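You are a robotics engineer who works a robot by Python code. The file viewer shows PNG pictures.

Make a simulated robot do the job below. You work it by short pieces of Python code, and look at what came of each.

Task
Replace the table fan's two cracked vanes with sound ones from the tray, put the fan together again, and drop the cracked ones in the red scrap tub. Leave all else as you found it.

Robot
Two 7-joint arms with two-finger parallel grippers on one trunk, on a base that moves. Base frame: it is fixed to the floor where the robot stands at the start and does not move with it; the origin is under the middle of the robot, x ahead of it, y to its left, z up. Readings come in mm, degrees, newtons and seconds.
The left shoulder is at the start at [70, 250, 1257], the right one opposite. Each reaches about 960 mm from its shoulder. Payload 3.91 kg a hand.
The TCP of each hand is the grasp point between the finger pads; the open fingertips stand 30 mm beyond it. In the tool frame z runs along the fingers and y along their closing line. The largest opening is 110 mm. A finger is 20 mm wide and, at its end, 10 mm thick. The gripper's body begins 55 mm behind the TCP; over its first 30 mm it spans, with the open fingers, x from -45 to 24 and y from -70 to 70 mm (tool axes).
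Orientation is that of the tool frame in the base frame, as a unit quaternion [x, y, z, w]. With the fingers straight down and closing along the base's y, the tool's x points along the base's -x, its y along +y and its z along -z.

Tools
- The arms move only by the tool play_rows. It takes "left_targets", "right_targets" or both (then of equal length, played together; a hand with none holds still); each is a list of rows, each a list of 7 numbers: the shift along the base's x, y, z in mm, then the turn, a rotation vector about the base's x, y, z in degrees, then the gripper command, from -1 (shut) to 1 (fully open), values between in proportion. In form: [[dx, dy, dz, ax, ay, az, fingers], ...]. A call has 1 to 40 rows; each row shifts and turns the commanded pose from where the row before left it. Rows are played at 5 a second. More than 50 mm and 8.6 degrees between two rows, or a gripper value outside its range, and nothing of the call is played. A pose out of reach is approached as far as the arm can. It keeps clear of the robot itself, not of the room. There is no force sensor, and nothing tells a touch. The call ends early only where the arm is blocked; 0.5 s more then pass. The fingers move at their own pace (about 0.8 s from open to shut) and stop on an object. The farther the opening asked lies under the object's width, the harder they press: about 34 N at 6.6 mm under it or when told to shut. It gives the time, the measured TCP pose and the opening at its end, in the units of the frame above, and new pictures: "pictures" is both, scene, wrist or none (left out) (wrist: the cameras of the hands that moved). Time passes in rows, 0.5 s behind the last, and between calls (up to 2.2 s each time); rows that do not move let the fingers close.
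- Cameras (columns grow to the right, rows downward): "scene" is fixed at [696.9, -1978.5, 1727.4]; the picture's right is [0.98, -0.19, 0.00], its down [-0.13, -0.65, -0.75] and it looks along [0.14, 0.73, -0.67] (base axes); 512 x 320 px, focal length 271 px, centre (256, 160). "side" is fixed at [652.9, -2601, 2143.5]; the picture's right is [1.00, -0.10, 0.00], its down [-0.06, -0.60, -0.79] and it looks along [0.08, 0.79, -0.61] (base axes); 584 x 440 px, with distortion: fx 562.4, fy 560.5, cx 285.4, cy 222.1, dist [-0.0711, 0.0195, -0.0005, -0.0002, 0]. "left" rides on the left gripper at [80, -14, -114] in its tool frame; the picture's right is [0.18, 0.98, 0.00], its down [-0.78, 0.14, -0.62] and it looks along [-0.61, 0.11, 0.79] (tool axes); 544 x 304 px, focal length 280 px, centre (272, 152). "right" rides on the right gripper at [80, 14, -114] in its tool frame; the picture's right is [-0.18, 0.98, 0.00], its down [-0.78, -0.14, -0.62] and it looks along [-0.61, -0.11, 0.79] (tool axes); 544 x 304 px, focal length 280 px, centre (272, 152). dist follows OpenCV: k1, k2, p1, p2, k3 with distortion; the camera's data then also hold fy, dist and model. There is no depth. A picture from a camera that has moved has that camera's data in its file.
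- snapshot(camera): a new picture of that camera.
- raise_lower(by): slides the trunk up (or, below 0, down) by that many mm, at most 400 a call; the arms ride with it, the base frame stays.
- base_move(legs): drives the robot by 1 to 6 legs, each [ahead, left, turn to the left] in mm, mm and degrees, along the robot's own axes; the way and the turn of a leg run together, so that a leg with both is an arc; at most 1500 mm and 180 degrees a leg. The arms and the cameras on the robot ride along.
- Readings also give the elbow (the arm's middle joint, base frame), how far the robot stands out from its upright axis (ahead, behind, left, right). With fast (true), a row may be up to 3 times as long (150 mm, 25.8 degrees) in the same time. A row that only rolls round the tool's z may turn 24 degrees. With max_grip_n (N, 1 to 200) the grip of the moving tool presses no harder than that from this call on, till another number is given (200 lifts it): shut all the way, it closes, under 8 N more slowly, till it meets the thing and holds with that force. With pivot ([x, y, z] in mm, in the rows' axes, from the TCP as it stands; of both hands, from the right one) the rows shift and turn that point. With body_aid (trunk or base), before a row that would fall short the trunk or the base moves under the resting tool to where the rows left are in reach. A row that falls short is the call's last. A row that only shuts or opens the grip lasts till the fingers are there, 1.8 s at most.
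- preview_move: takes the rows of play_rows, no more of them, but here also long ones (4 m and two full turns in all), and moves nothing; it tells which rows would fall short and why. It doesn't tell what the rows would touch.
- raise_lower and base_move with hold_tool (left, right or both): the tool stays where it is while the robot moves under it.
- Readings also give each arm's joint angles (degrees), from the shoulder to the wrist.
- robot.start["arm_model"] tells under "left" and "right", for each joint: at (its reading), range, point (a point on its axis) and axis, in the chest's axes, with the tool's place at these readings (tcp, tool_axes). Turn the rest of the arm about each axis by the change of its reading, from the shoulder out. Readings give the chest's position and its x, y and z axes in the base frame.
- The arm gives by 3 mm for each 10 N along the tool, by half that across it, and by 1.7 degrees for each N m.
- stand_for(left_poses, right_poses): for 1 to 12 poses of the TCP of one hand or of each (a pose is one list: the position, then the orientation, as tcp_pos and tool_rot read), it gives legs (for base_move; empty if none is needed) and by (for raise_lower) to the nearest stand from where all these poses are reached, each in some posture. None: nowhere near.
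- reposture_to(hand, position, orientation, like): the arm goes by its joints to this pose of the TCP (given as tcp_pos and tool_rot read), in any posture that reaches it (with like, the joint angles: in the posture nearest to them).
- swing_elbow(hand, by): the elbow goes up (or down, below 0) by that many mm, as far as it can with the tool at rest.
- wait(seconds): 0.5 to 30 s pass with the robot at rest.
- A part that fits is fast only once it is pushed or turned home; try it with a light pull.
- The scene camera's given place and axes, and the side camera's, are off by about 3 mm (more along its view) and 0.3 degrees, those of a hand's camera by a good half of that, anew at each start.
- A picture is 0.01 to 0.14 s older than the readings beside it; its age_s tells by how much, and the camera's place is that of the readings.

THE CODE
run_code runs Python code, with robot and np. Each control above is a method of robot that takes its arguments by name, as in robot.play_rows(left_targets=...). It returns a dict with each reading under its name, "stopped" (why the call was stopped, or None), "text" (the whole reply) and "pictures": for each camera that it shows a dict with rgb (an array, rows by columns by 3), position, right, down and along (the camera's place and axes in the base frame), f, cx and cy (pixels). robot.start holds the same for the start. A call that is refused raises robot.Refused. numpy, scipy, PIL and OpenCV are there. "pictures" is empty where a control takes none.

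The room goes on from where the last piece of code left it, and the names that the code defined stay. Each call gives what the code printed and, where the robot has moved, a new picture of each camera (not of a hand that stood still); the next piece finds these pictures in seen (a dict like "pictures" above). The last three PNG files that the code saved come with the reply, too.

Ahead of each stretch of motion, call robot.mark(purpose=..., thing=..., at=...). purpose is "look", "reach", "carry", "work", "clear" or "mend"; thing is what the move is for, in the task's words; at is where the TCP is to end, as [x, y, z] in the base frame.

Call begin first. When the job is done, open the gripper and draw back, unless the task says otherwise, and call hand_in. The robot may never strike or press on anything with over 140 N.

Request:
begin()

```text
The code runs in /workdir/runs/start0.
time: 0.0
left_tcp_pos: [599.4, -105.8, 1235.1]
left_tool_rot: [-0.001, 1.0, 0.0, 0.0]
left_grip_width: 109.8
left_joint angles: [90.9, -3.5, -63.0, 69.4, 80.7, -115.3, 71.0]
left_elbow: [468.3, 210.4, 1272.5]
right_tcp_pos: [341.9, -496.5, 1208.0]
right_tool_rot: [0.001, 1.0, 0.001, -0.001]
right_grip_width: 110.0
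right_joint angles: [-55.8, 82.5, 84.4, 125.3, 103.6, -115.4, 31.1]
right_elbow: [44.2, -649.1, 1234.7]
trunk travel left (down, up): [-692.0, 248.0]
robot x, y, heading: [-0.0, 1.2, 0.1]
stands out: [651.0, 290.0, 311.0, 723.0]
chest position: [5.3, -2.2, 1256.2]
chest axes: [[1.0, 0.0, -0.0032], [0.0, 1.0, 0.0023], [0.0032, -0.0023, 1.0]]
at 0 s; pictures: scene, right, left, side
```

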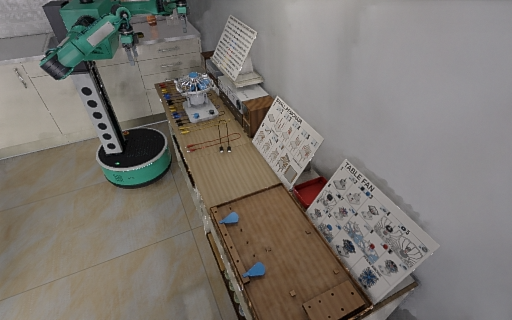

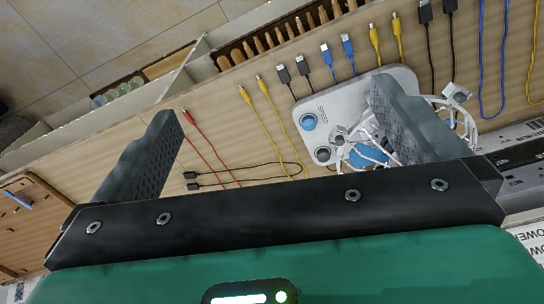

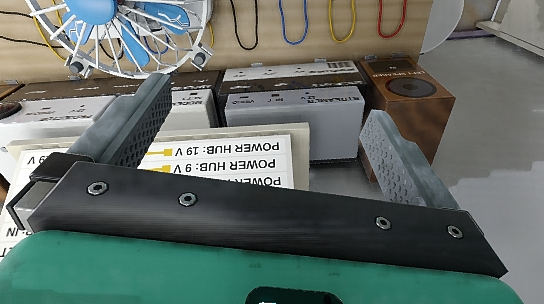

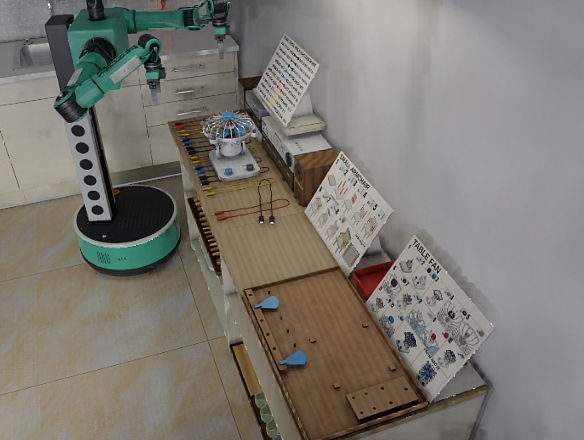

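```python
import numpy as np, cv2
from PIL import Image
print(robot.start.keys())
P=robot.start['pictures']
for k,v in P.items():
    print(k,{a:(b if a!='rgb' else b.shape) for a,b in v.items()})
print(robot.start['arm_model'])
def crop(img,x0,y0,x1,y1,s,name):
    c=img[y0:y1,x0:x1]
    c=cv2.resize(c,None,fx=s,fy=s,interpolation=cv2.INTER_CUBIC)
    Image.fromarray(c).save(name)
crop(P['side']['rgb'],350,225,510,410,6,'a.png')
crop(P['side']['rgb'],160,90,300,230,7,'b.png')
crop(P['scene']['rgb'],295,150,445,310,6,'c.png')
```

```text
dict_keys(['stopped', 'text', 'time', 'left_tcp_pos', 'left_tool_rot', 'left_grip_width', 'left_joint angles', 'left_elbow', 'right_tcp_pos', 'right_tool_rot', 'right_grip_width', 'right_joint angles', 'right_elbow', 'trunk travel left (down, up)', 'robot x, y, heading', 'stands out', 'chest position', 'chest axes', 'pictures', 'arm_model'])
scene {'position': array([  696.9, -1978.5,  1727.4]), 'right': array([ 0.9821, -0.1884,  0.    ]), 'down': array([-0.1255, -0.6541, -0.7459]), 'along': array([ 0.1405,  0.7325, -0.6661]), 'f': 271.0, 'cx': 256.0, 'cy': 160.0, 'age_s': 0.037, 'rgb': (320, 512, 3)}
right {'position': array([ 263.6, -482.9, 1321.5]), 'right': array([1.764e-01, 9.843e-01, 5.000e-04]), 'down': array([ 0.7761, -0.1394,  0.6149]), 'along': array([ 0.6054, -0.1081, -0.7886]), 'f': 280.0, 'cx': 272.0, 'cy': 152.0, 'age_s': 0.043, 'rgb': (304, 544, 3)}
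left {'position': array([ 522.6, -120.5, 1349.5]), 'right': array([-1.801e-01,  9.837e-01,  3.000e-04]), 'down': array([0.7759, 0.1418, 0.6147]), 'along': array([ 0.6047,  0.111 , -0.7887]), 'f': 280.0, 'cx': 272.0, 'cy': 152.0, 'age_s': 0.028, 'rgb': (304, 544, 3)}
side {'position': array([  652.9, -2601. ,  2143.5]), 'right': array([ 0.9951, -0.0984,  0.    ]), 'down': array([-0.0598, -0.6044, -0.7944]), 'along': array([ 0.0782,  0.7906, -0.6073]), 'f': 562.4, 'cx': 285.4, 'cy': 222.1, 'fy': 560.5, 'dist': array([-0.0711,  0.0195, -0.0005, -0.0002,  0.    ]), 'model': 'radial', 'age_s': 0.023, 'rgb': (440, 584, 3)}
{'left': {'at': [90.87, -3.47, -63.0, 69.43, 80.66, -115.34, 71.04], 'range': [[-66.0, 170.0], [-23.0, 147.0], [-147.0, 147.0], [2.0, 144.0], [-164.0, 164.0], [-115.0, 115.0], [-172.0, 172.0]], 'point': [[66.0, 177.3, 0.1], [66.0, 252.9, 0.0], [185.8, 245.6, 2.2], [464.0, 210.9, 16.4], [517.7, 115.0, 64.8], [591.3, -99.6, 173.5], [591.6, -99.8, 118.5]], 'axis': [[0.0, -1.0, 0.0023], [-0.0183, 0.0023, 0.9998], [-0.998, 0.0606, -0.0184], [-0.0112, -0.4551, -0.8903], [-0.2924, 0.853, -0.4324], [-0.9454, -0.326, -0.0038], [-0.0051, 0.0033, 1.0]], 'slides': [False, False, False, False, False, False, False], 'tcp': [592.3, -100.3, -16.5], 'tool_axes': [[-1.0, -0.0012, -0.0051], [-0.0012, 1.0, -0.0033], [0.0051, -0.0033, -1.0]]}, 'right': {'at': [-55.75, 82.5, 84.44, 125.29, 103.6, -115.43, 31.07], 'range': [[-66.0, 170.0], [-23.0, 147.0], [-147.0, 147.0], [2.0, 144.0], [-164.0, 164.0], [-115.0, 115.0], [-172.0, 172.0]], 'point': [[66.0, -171.5, 0.9], [66.0, -247.1, 1.1], [53.1, -366.1, -7.5], [40.3, -646.4, -17.9], [139.9, -608.6, 37.5], [333.9, -491.0, 146.2], [334.2, -491.2, 91.2]], 'axis': [[0.0, -1.0, 0.0023], [-0.5654, 0.0019, 0.8248], [-0.1077, -0.9916, -0.0716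], [-0.4835, -0.0106, 0.8753], [0.7712, 0.4677, 0.4318], [0.5161, -0.8565, 0.006], [0.0054, -0.0038, -1.0]], 'slides': [False, False, False, False, False, False, False], 'tcp': [335.0, -491.7, -43.8], 'tool_axes': [[-1.0, 0.0, -0.0054], [0.0, 1.0, -0.0038], [0.0054, -0.0038, -1.0]]}}
at 0 s; pictures: a.png, b.png, c.png
```

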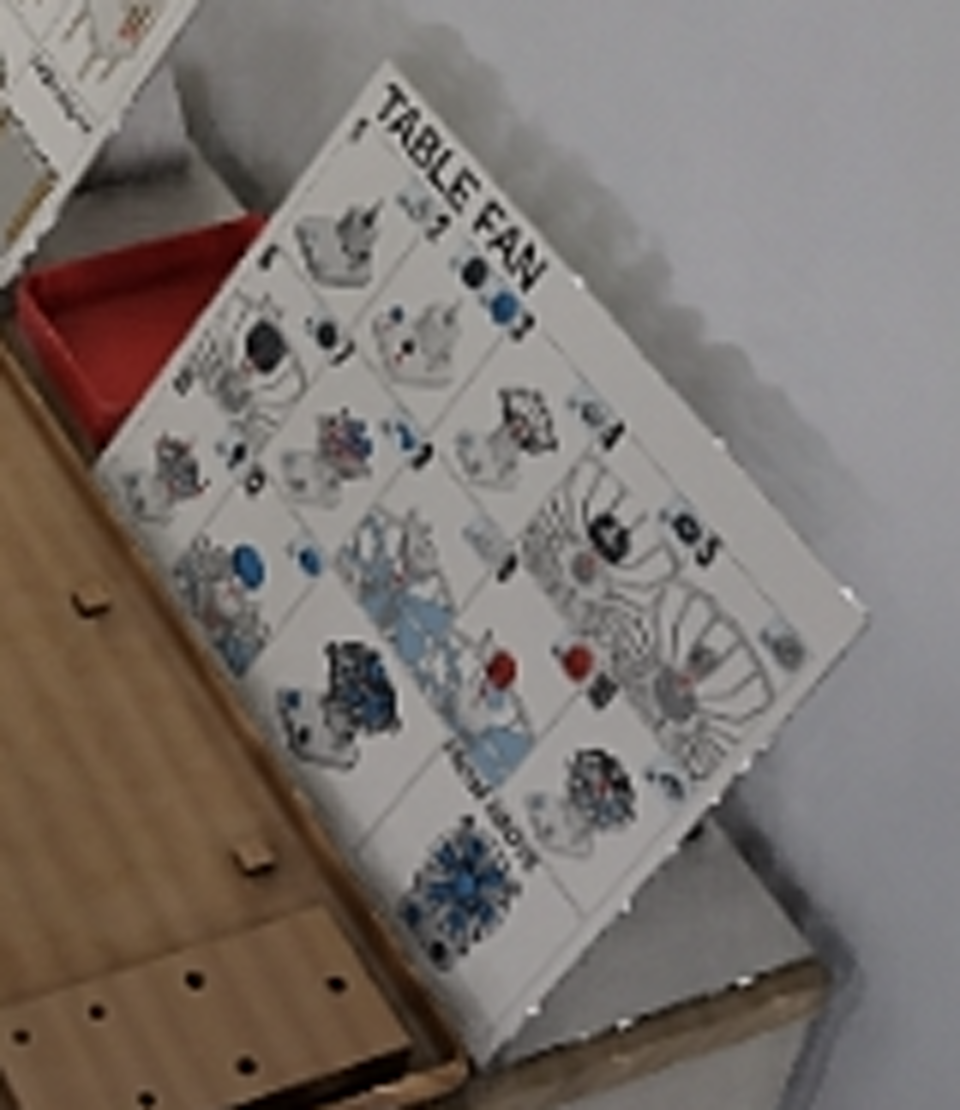

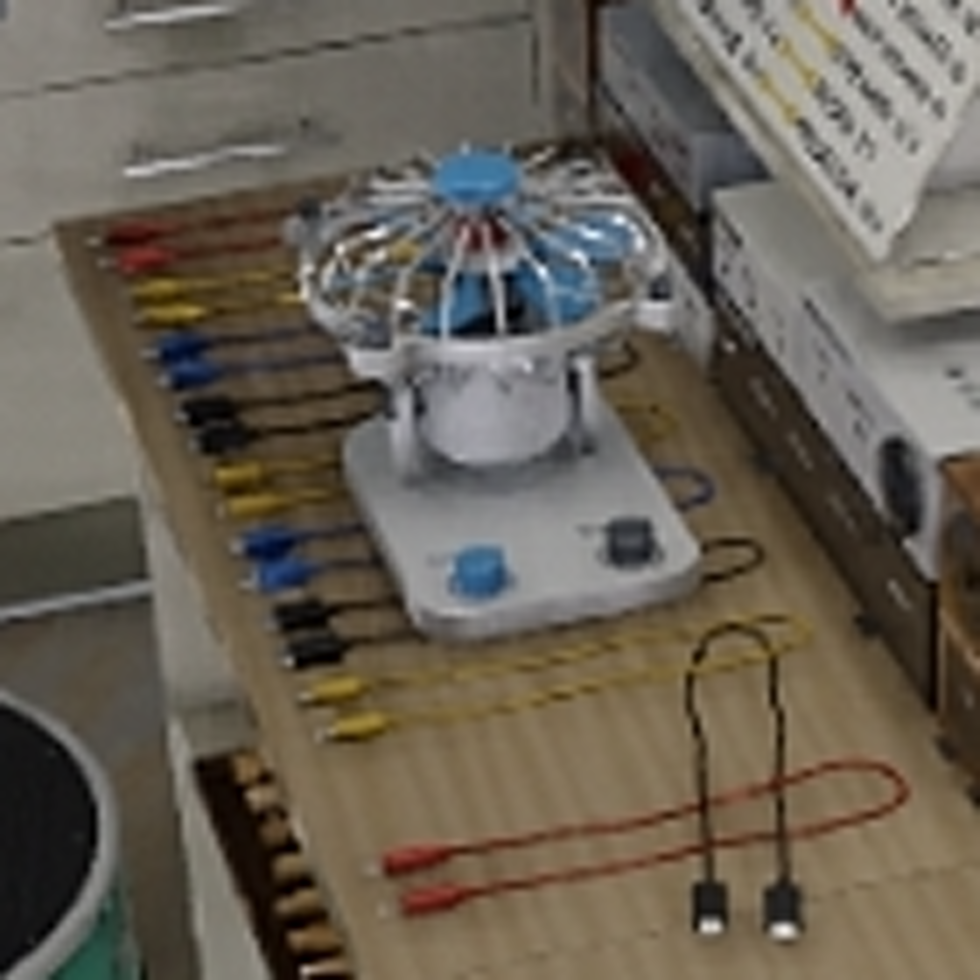

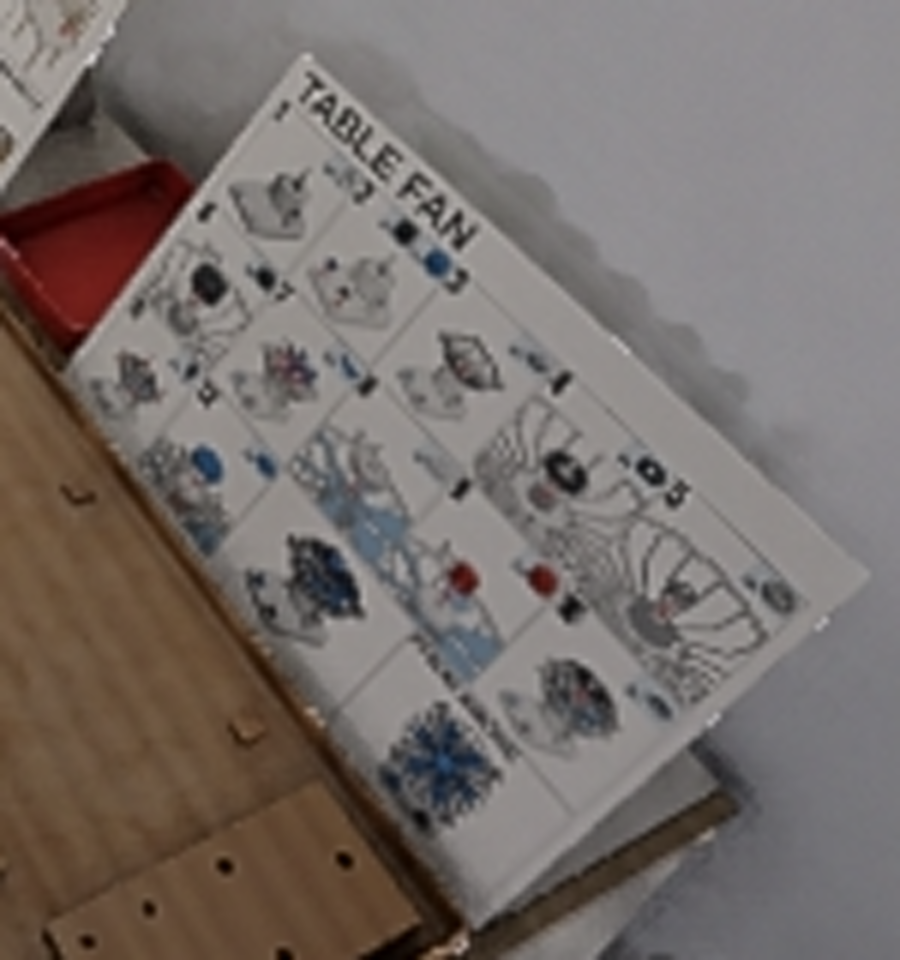

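```python
from scipy.spatial.transform import Rotation as Rot
def ray(cam,u,v):
    if 'dist' in cam:
        K=np.array([[cam['f'],0,cam['cx']],[0,cam['fy'],cam['cy']],[0,0,1]])
        x,y=cv2.undistortPoints(np.array([[[u,v]]],float),K,np.array(cam['dist']))[0,0]
    else:
        x=(u-cam['cx'])/cam['f'];y=(v-cam['cy'])/cam['f']
    d=x*np.array(cam['right'])+y*np.array(cam['down'])+np.array(cam['along'])
    return np.array(cam['position'],float),d/np.linalg.norm(d)
def proj(cam,p):
    p=np.atleast_2d(np.array(p,float))-cam['position']
    c=np.stack([p@cam['right'],p@cam['down'],p@cam['along']],1)
    if 'dist' in cam:
        K=np.array([[cam['f'],0,cam['cx']],[0,cam['fy'],cam['cy']],[0,0,1]])
        uv=cv2.projectPoints(c,np.zeros(3),np.zeros(3),K,np.array(cam['dist']))[0][:,0]
    else:
        uv=np.stack([c[:,0]/c[:,2]*cam['f']+cam['cx'],c[:,1]/c[:,2]*cam['f']+cam['cy']],1)
    return uv if len(uv)>1 else uv[0]
def onz(cam,u,v,z):
    o,d=ray(cam,u,v);return o+d*(z-o[2])/d[2]
def tri(*obs):
    A=np.zeros((3,3));b=np.zeros(3);R=[]
    for cam,u,v in obs:
        o,d=ray(cam,u,v);M=np.eye(3)-np.outer(d,d);A+=M;b+=M@o;R.append((o,M))
    p=np.linalg.solve(A,b)
    return p,[round(float(np.linalg.norm(M@(p-o))),1) for o,M in R]
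def gcrop(img,x0,y0,x1,y1,s,name,step=10):
    if isinstance(img,dict): img=img['rgb']
    c=cv2.resize(np.ascontiguousarray(img[y0:y1,x0:x1]),None,fx=s,fy=s,interpolation=cv2.INTER_CUBIC)
    c=cv2.copyMakeBorder(c,18,0,30,0,cv2.BORDER_CONSTANT,value=(255,255,255))
    for x in range((x0+step-1)//step*step,x1,step):
        X=int((x-x0+0.5)*s)+30
        cv2.line(c,(X,12),(X,24),(255,0,0),1);cv2.putText(c,str(x),(X-12,10),0,0.35,(0,0,0),1)
    for y in range((y0+step-1)//step*step,y1,step):
        Y=int((y-y0+0.5)*s)+18
        cv2.line(c,(24,Y),(36,Y),(255,0,0),1);cv2.putText(c,str(y),(0,Y+4),0,0.35,(0,0,0),1)
    Image.fromarray(c).save(name)
np.set_printoptions(precision=1,suppress=True)
gcrop(P['right'],280,50,500,200,5,'a.png')
gcrop(P['left'],0,0,240,110,5,'b.png')
gcrop(P['side'],230,250,440,440,5,'c.png')
```

```text
at 0 s; pictures: a.png, b.png, c.png
```

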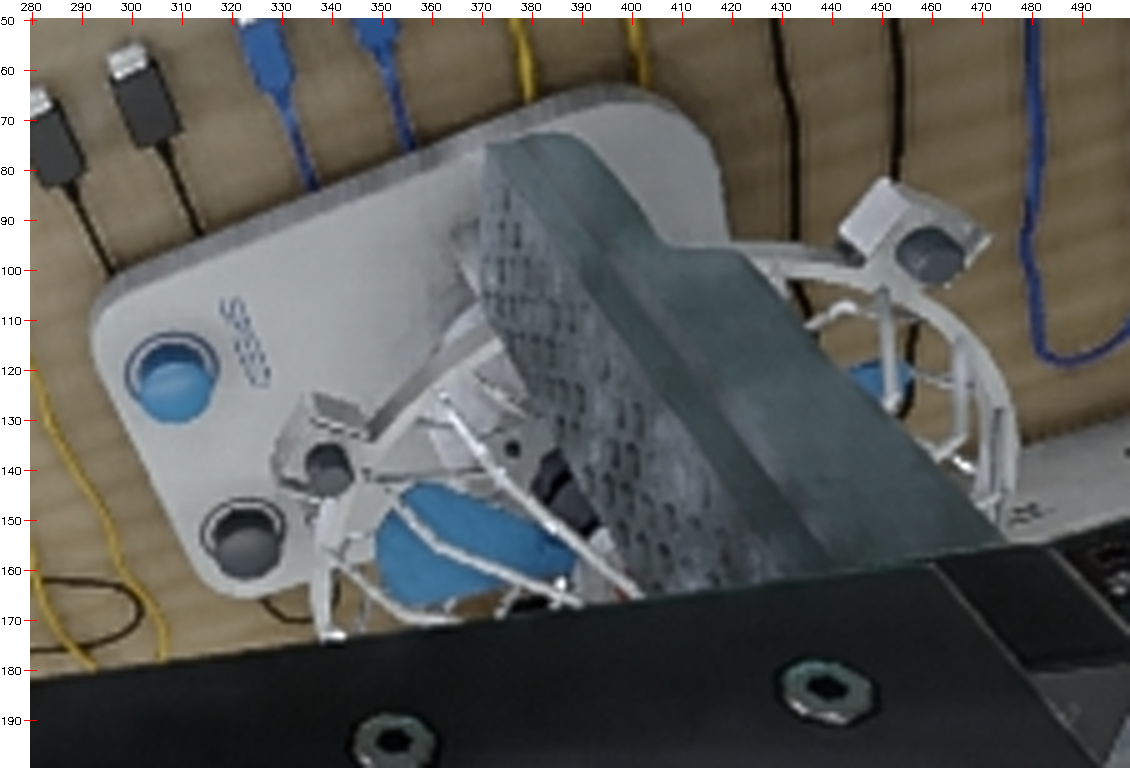

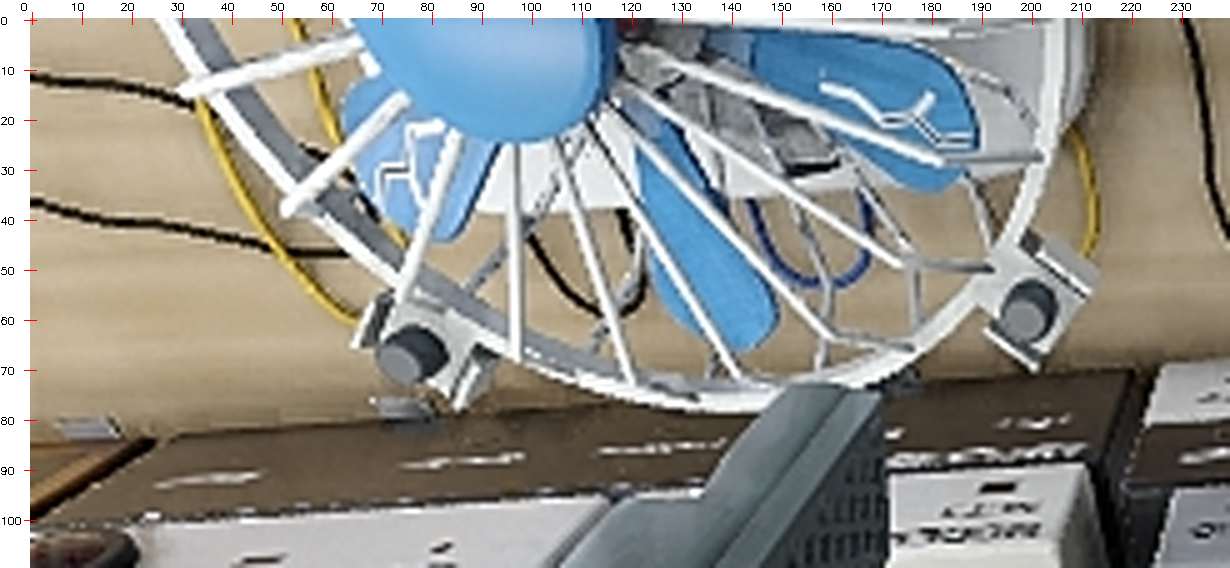

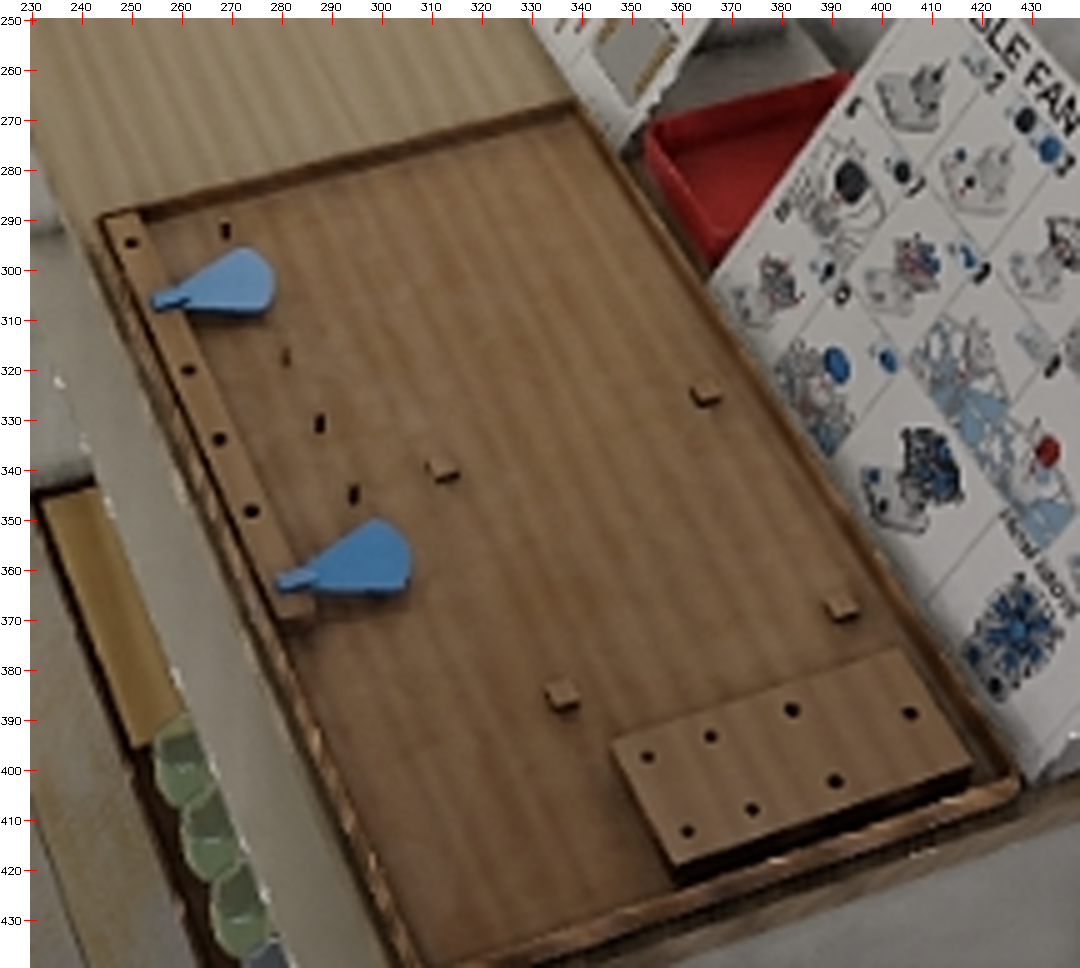

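```python
gcrop(P['scene'],160,55,240,135,12,'a.png',5)
gcrop(P['side'],190,100,275,190,11,'b.png',5)
gcrop(P['scene'],200,170,380,320,6,'c.png')
```

```text
at 0 s; pictures: a.png, b.png, c.png
```

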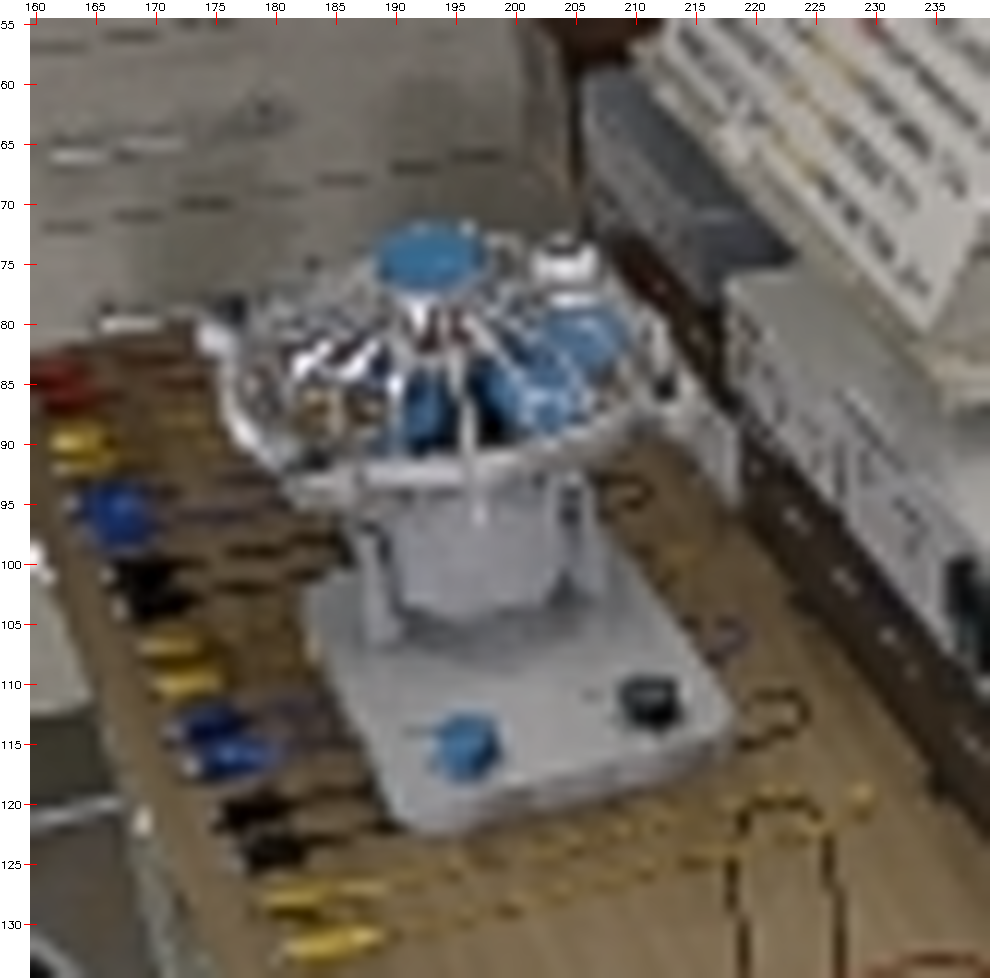

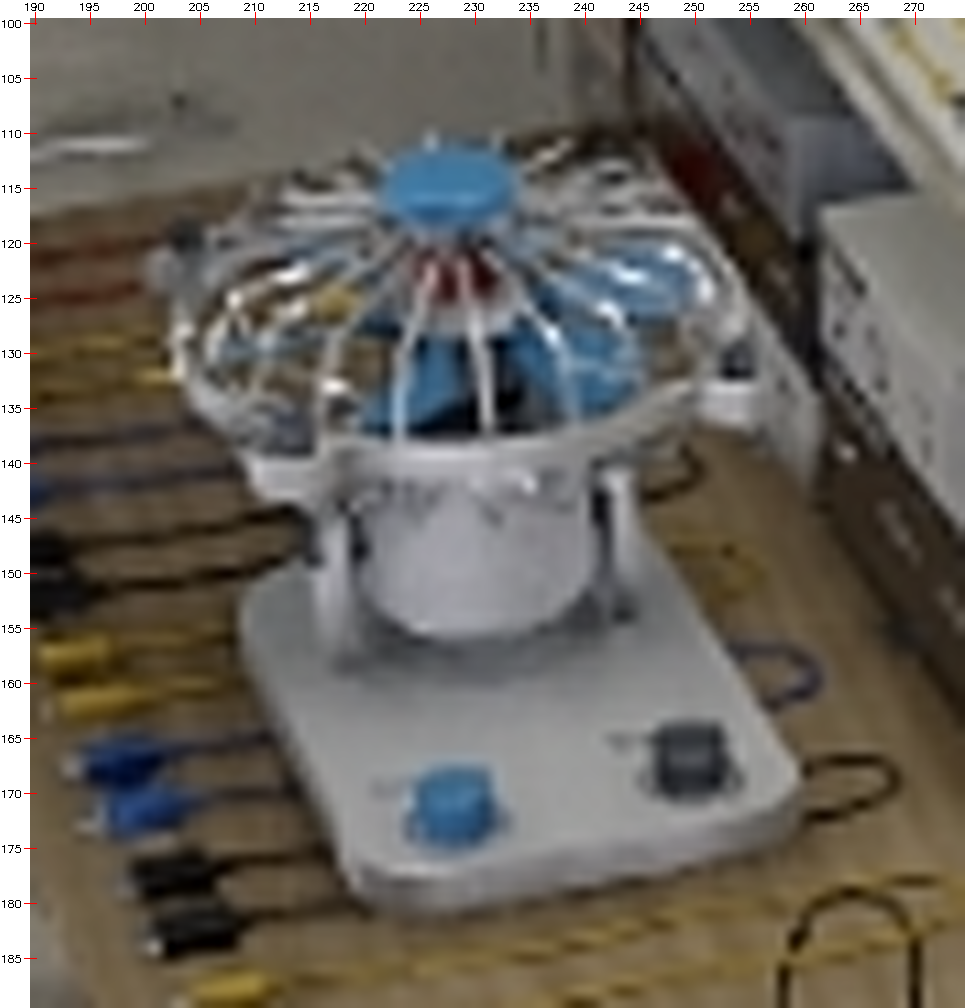

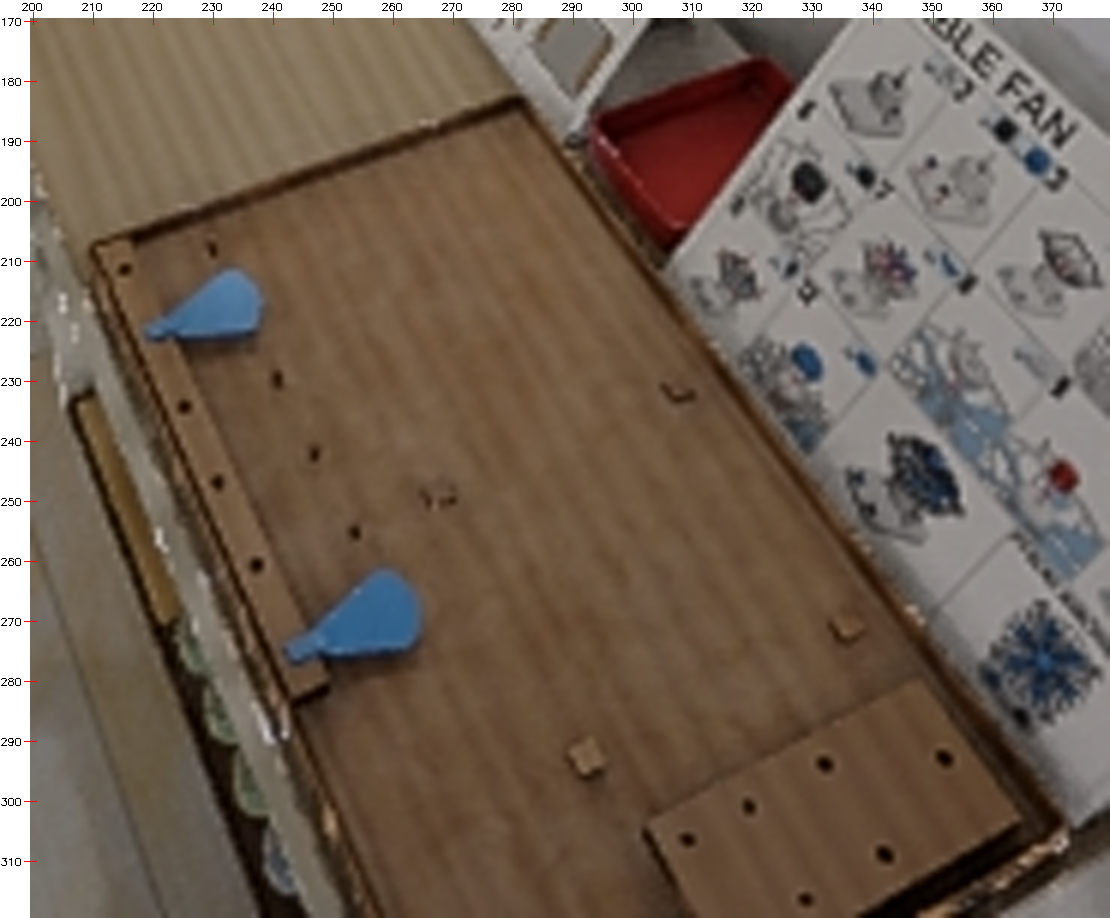

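```python
S,D,L,R=P['scene'],P['side'],P['left'],P['right']
print('blue knob',tri((S,196,114),(D,228,169.5),(R,308.5,123.5)))
print('grey knob',tri((S,211,110.5),(D,249.5,165.3),(R,322.5,155.5)))
print('badge',tri((S,193,74.2),(D,227.5,114.3)), tri((S,193,74.2),(D,227.5,114.3),(L,89,0)))
print('pin near-right',tri((S,212.5,85),(D,253.5,129.8),(L,75,67)))
print('pin near-left',tri((S,183,91),(D,213,136.3),(R,339,140.5)))
print('pin far-left',tri((S,176,78.5),(D,203.5,119),(R,459.5,98)))
print('pin far-right',onz(L,99+100,59,1000))
for n,a,b in [('rack0',(215.3,211.3),(250,294.5)),('rack2',(225.3,234),(261.3,320)),('rack3',(230.7,246.8),(267.5,333.7)),('rack4',(237.3,260.5),(273.8,348.2)),
 ('h1',(309,306.3),(353.2,397.2)),('h2',(319.3,300.7),(365.7,393.2)),('h3',(332,293.7),(382,388)),('h4',(352,292.8),(405.6,388.6)),('h5',(342,308.8),(390.6,402.2)),('h6',(328.8,316.3),(374,407.8)),
 ('n1',(267.5,248.3),(312,339.3)),('n2',(307.5,231),(364.8,324.6)),('n3',(335.5,270.5),(392,366.5)),('n4',(292,292.5),(336,384.5)),
 ('tray c1',(209.8,207),(244,289)),('tray c2',(281.5,182.5),(338.5,266)),('tray c3',(371.5,306),(427,403)),
 ('tub c1',(293,186),(353,271.5)),('tub c2',(322,175.7),(392,260.5)),('sheet TL',(346,159),(414.7,235)),('sheet TR',(439.7,245.5),(495,327)),('sheet BR',(374,304),(430,402))]:
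    print(n,tri((S,*a),(D,*b)))
```

```text
blue knob (array([ 602.7, -460.1,  805.7]), [3.4, 8.6, 5.5])
grey knob (array([ 699.1, -435.5,  805.4]), [3.5, 9.8, 6.5])
badge (array([ 614.9, -215.3,  959.6]), [5.0, 5.0]) (array([ 617.1, -308.4, 1002.7]), [5.4, 6.3, 1.5])
pin near-right (array([ 727.7, -374.6,  952.4]), [5.6, 7.7, 3.0])
pin near-left (array([ 547.9, -420.4,  952.5]), [5.8, 9.9, 4.4])
pin far-left (array([ 502.7, -243.6,  951.8]), [3.4, 8.2, 4.8])
pin far-right [ 661.3 -188.3 1000. ]
rack0 (array([  665. , -1273. ,   832.2]), [2.3, 2.3])
rack2 (array([  694.4, -1379.9,   821.4]), [2.8, 2.8])
rack3 (array([  709.1, -1436.2,   818.6]), [3.5, 3.5])
rack4 (array([  724.9, -1490.7,   812.6]), [2.6, 2.6])
h1 (array([  931.2, -1680.3,   799.5]), [4.3, 4.3])
h2 (array([  969.9, -1669.6,   797.5]), [3.8, 3.8])
h3 (array([ 1020.7, -1655.1,   794.1]), [4.1, 4.1])
h4 (array([ 1087.7, -1664.5,   793.5]), [4.2, 4.2])
h5 (array([ 1033.3, -1705.7,   795.5]), [4.1, 4.1])
h6 (array([  982.9, -1718.9,   796.5]), [4.0, 4.0])
n1 (array([  845.6, -1453.8,   795.5]), [3.9, 3.9])
n2 (array([ 1025.4, -1398.5,   779.8]), [4.7, 4.7])
n3 (array([ 1068.9, -1578.1,   786.1]), [5.6, 5.6])
n4 (array([  892.1, -1625.1,   789.4]), [4.3, 4.3])
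tray c1 (array([  645.8, -1257. ,   844.3]), [3.1, 3.1])
tray c2 (array([  982.3, -1142.2,   809.1]), [4.8, 4.8])
tray c3 (array([ 1138.4, -1710.7,   780.4]), [5.4, 5.4])
tub c1 (array([ 1031.6, -1164.3,   798.4]), [4.2, 4.2])
tub c2 (array([ 1175.5, -1147.1,   822.2]), [3.4, 3.4])
sheet TL (array([ 1197.4, -1258.8,  1023.6]), [5.1, 5.1])
sheet TR (array([ 1299.4, -1664.9,  1026.6]), [5.5, 5.5])
sheet BR (array([ 1150. , -1706. ,   777.4]), [4.4, 4.4])
at 0 s; pictures: none, as the robot has not moved
```

```python
def avg(cam,n=8):
    ims=[];
    for i in range(n):
        r=robot.snapshot(camera=cam); c=r['pictures'][cam]; ims.append(c['rgb'].astype(float))
    c=dict(c); c['rgb']=np.clip(np.mean(ims,0),0,255).astype(np.uint8); return c
S0=avg('scene');D0=avg('side')
def rect(img,src,W=1300,H=1100):
    M=cv2.getPerspectiveTransform(np.float32(src),np.float32([[20,20],[W-20,20],[W-20,H-20],[20,H-20]]))
    return cv2.warpPerspective(img,M,(W,H),flags=cv2.INTER_LANCZOS4)
Image.fromarray(rect(D0['rgb'],[(414.7,235),(495,327),(430,402),(364,303)])).save('a.png')
Image.fromarray(rect(S0['rgb'],[(346,159),(439.7,245.5),(374,304),(304.5,212)])).save('b.png')
print(robot.snapshot(camera='side')['text'])
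```

```text
taken
at 0 s; pictures: a.png, b.png
```

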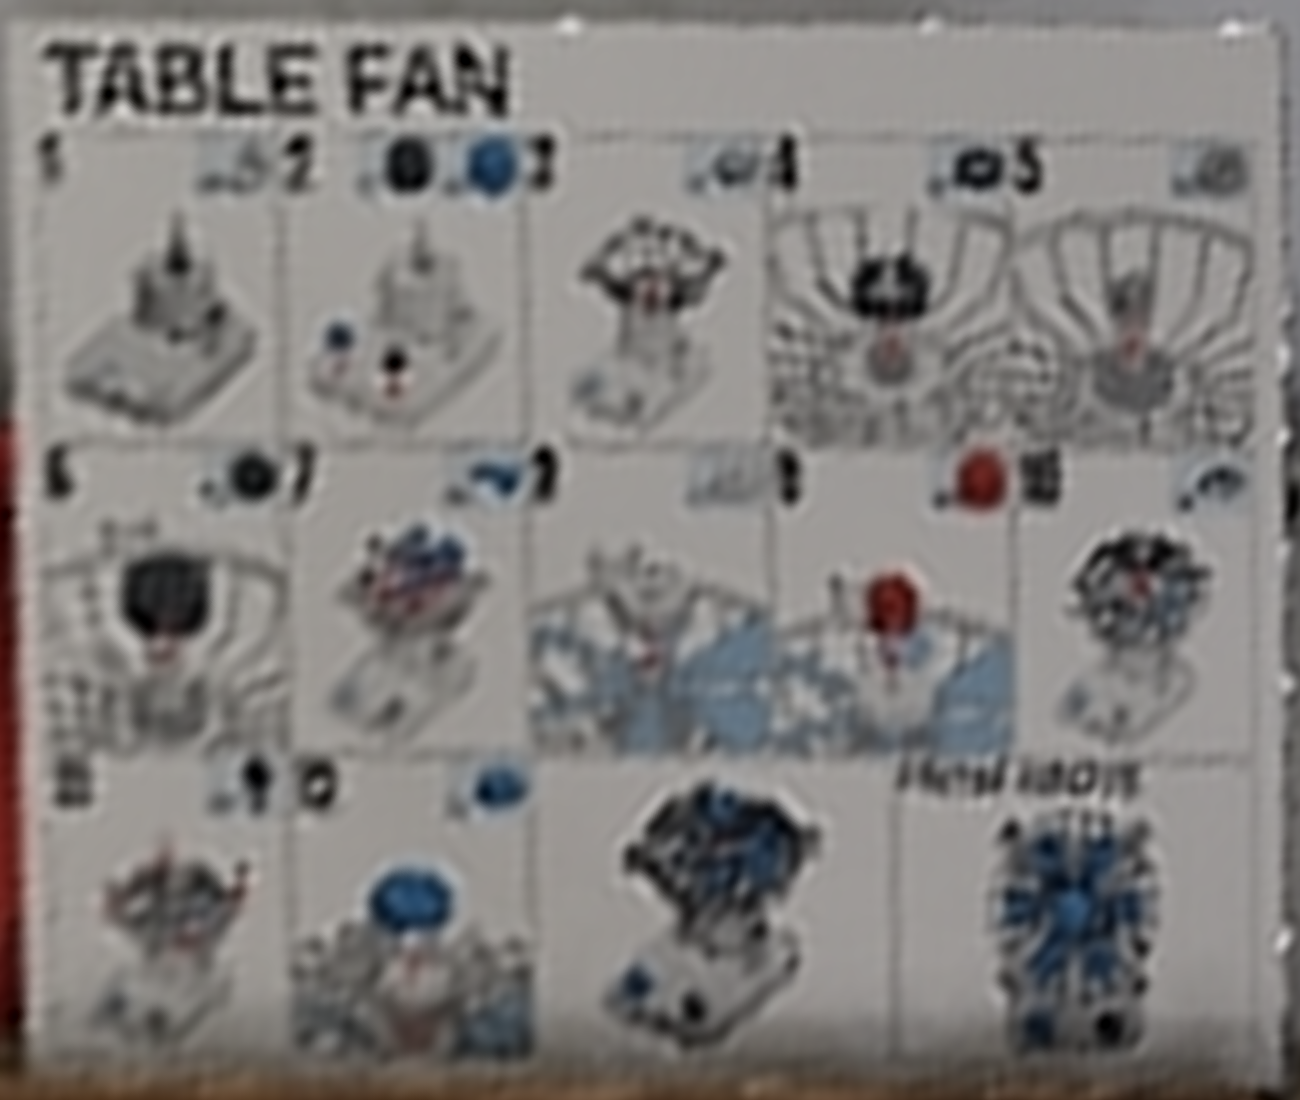

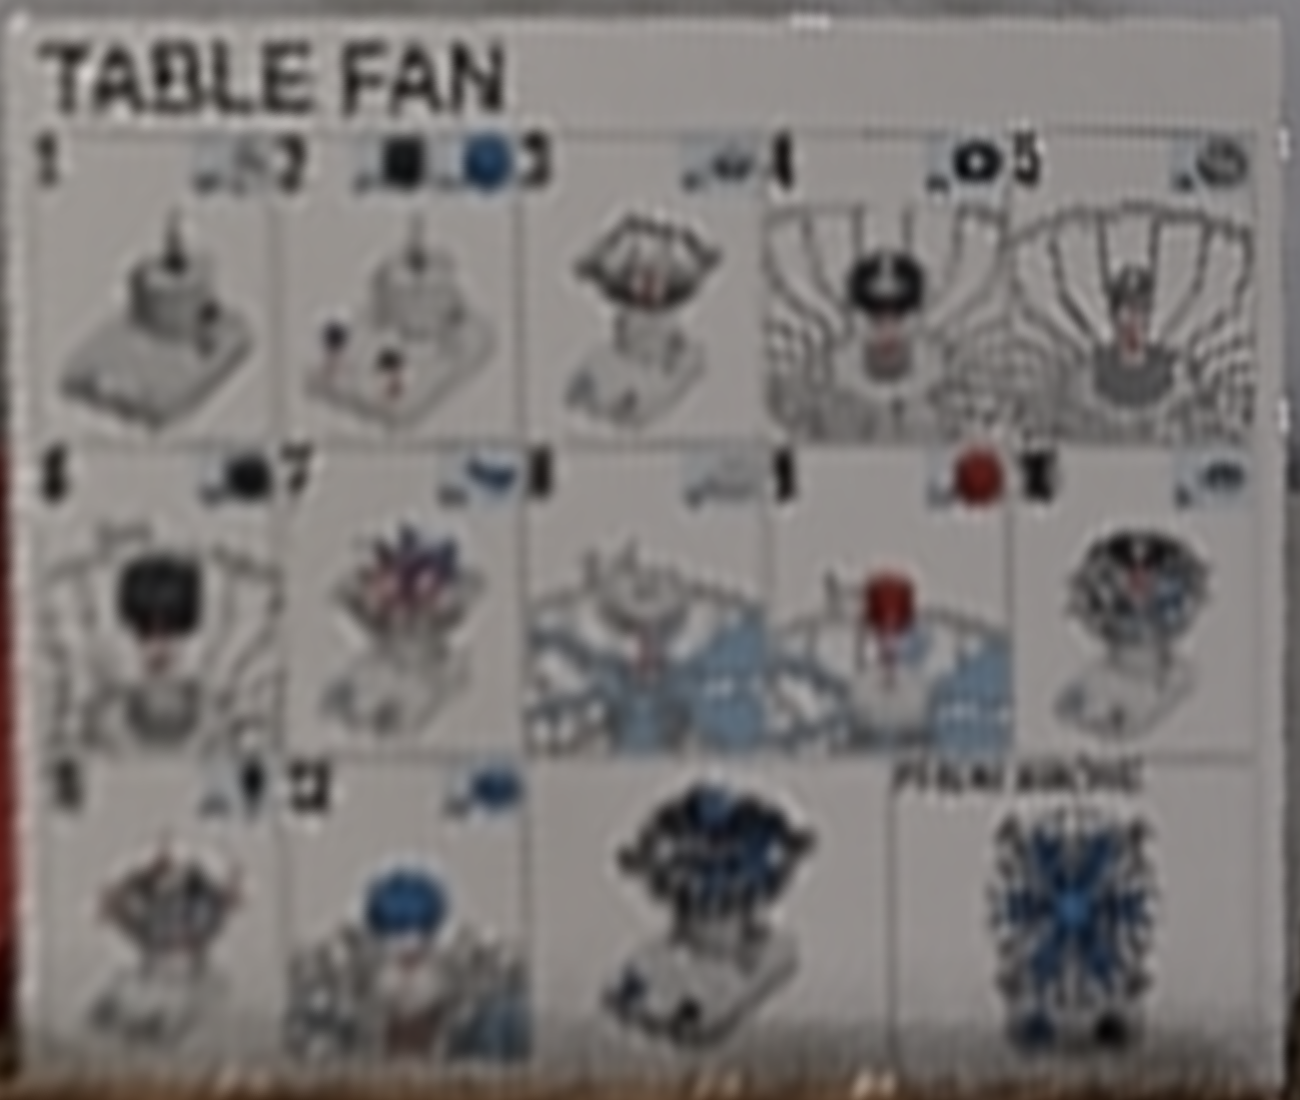

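```python
R0=avg('right');L0=avg('left')
gcrop(R0,0,0,300,220,4,'a.png',20)
gcrop(D0,160,100,330,260,6,'b.png')
gcrop(S0,150,70,280,180,8,'c.png')
```

```text
at 0 s; pictures: a.png, b.png, c.png
```

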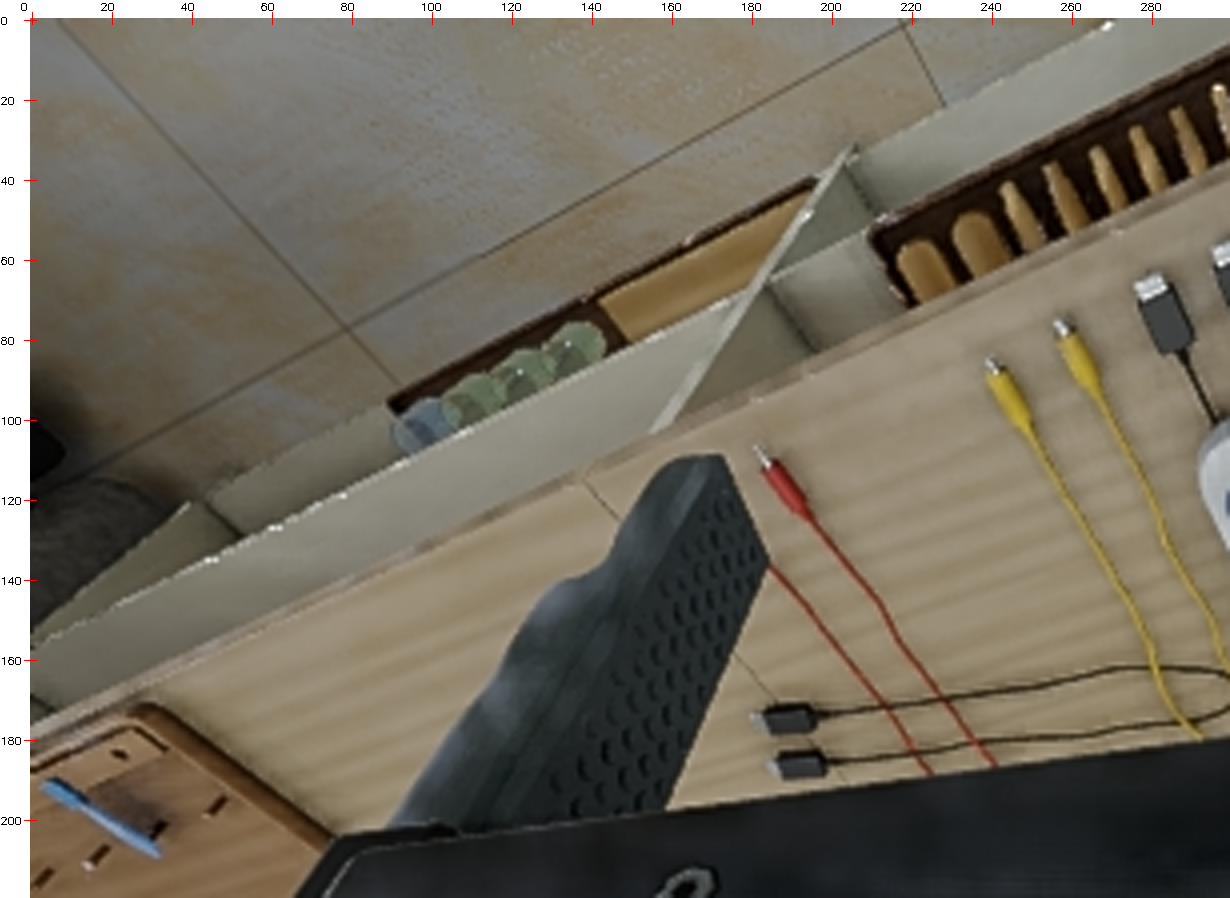

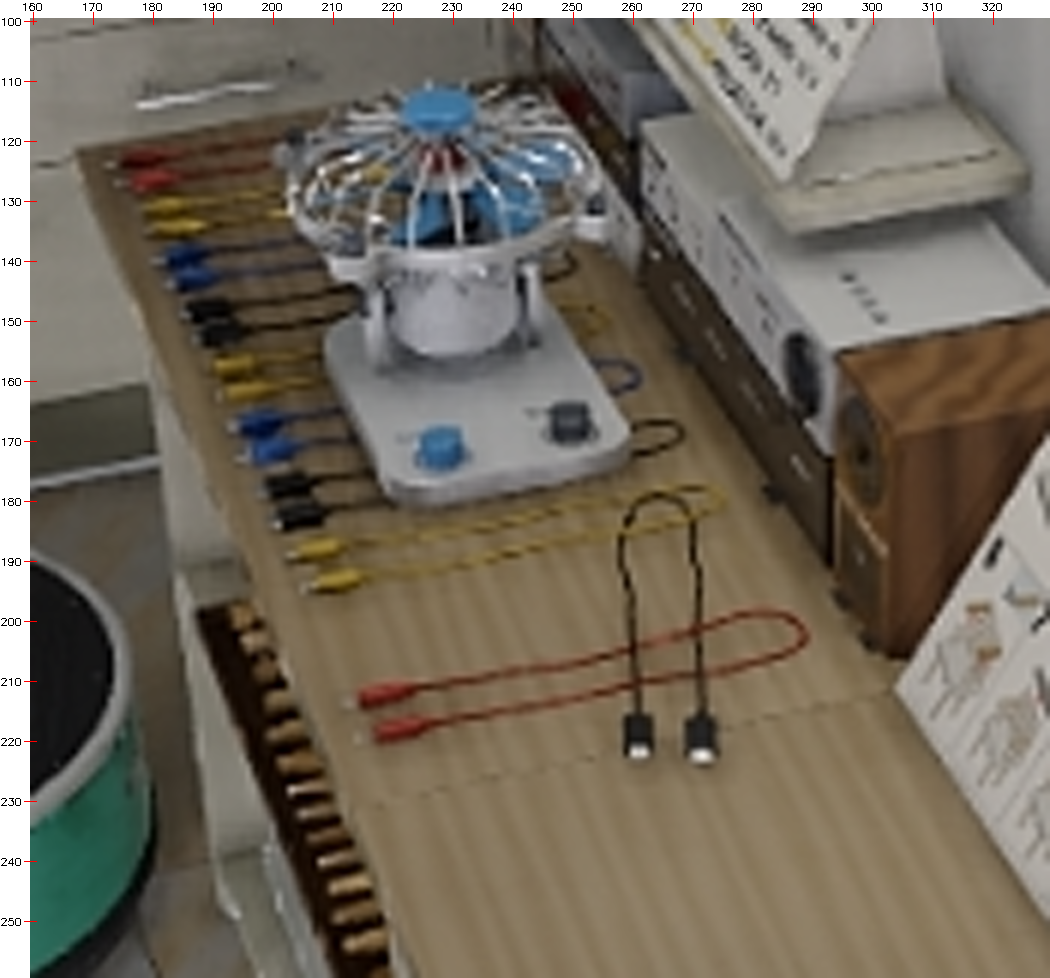

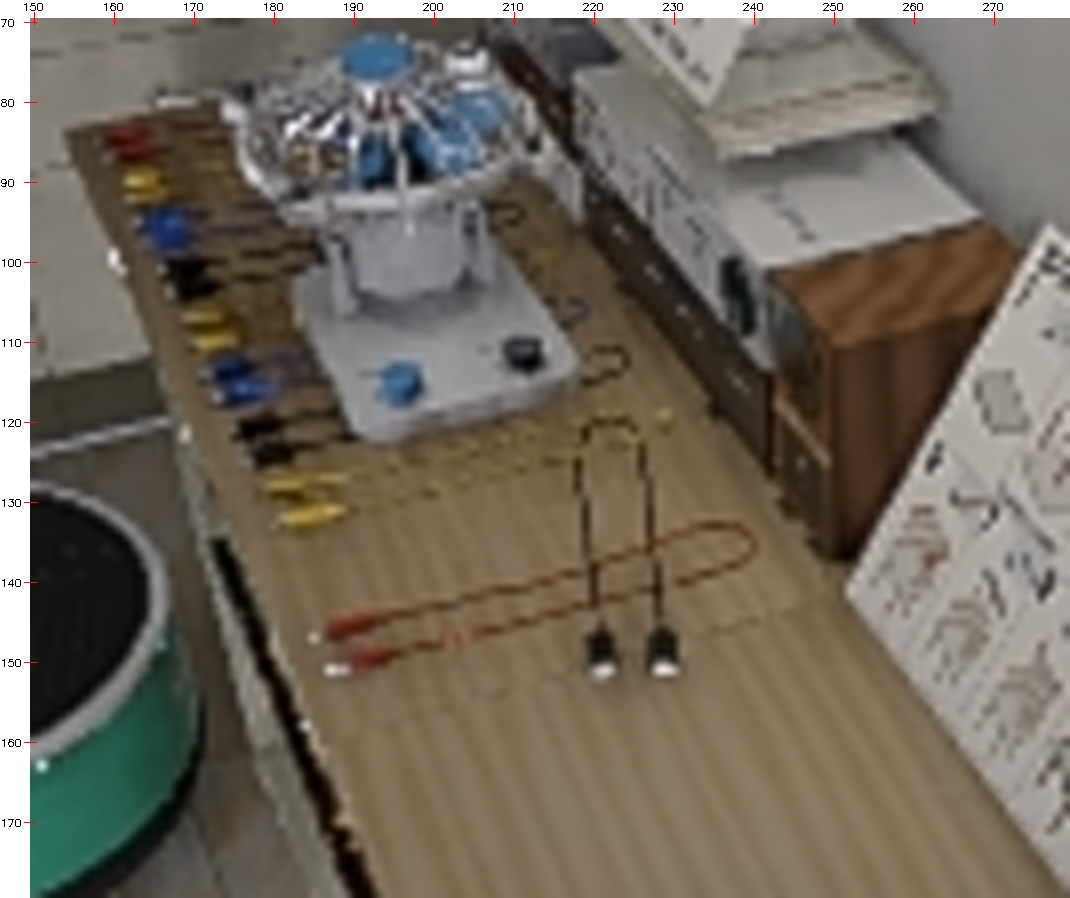

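```python
pts={'red1':((R0,188,116),(D0,219,212),(S0,189.5,145.3)),
'y1':((R0,243.5,93.5),(D0,210.5,193.2),(S0,185,131.5)),
'y2':((R0,261,84),(D0,207.5,187.7),(S0,183,128)),
'k1':((R0,189,174.5),(D0,260.8,218.3),(S0,220.7,148.3)),
'k2':((R0,192,185.7),(D0,271.3,218.8),(S0,228.3,148.3)),
'rack0':((R0,22,183.5),(D0,250,294.5),(S0,215.3,211.3)),
}
for k,v in pts.items(): print(k,tri(*v),tri(v[0],v[1])[0],tri(v[0],v[2])[0])
for u,v in [(0,178),(137,114.5),(300,38)]: print('edge',onz(R0,u,v,762))
print(onz(D0,167.5,121,762),onz(S0,153.7,83.5,762))
```

```text
red1 (array([ 556.6, -727.3,  770.3]), [5.0, 9.6, 4.8]) [ 558.  -725.9  772.1] [ 553.  -729.1  767.2]
y1 (array([ 525.5, -588.8,  771.3]), [6.4, 7.0, 4.0]) [ 523.4 -588.3  775. ] [ 524.6 -590.4  766.4]
y2 (array([ 512.1, -547.1,  770.9]), [7.6, 8.4, 5.4]) [ 509.4 -546.8  776.1] [ 511.5 -548.7  764.5]
k1 (array([ 726.7, -788.8,  771.2]), [4.1, 8.2, 4.2]) [ 727.7 -787.6  772.9] [ 724.1 -790.4  768.4]
k2 (array([ 768.6, -795.9,  770.6]), [4.1, 8.4, 4.3]) [ 769.7 -794.7  772.3] [ 765.9 -797.6  767.7]
rack0 (array([  663.9, -1231.1,   785. ]), [1.1, 5.1, 4.2]) [  665.  -1229.    786.1] [  662.3 -1232.7   783.2]
edge [  650.4 -1306.3   762. ]
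edge [ 531.  -845.1  762. ]
edge [ 429.  -457.5  762. ]
[293.2 144.9 762. ] [284.1 115.9 762. ]
at 0 s; pictures: none, as the robot has not moved
```

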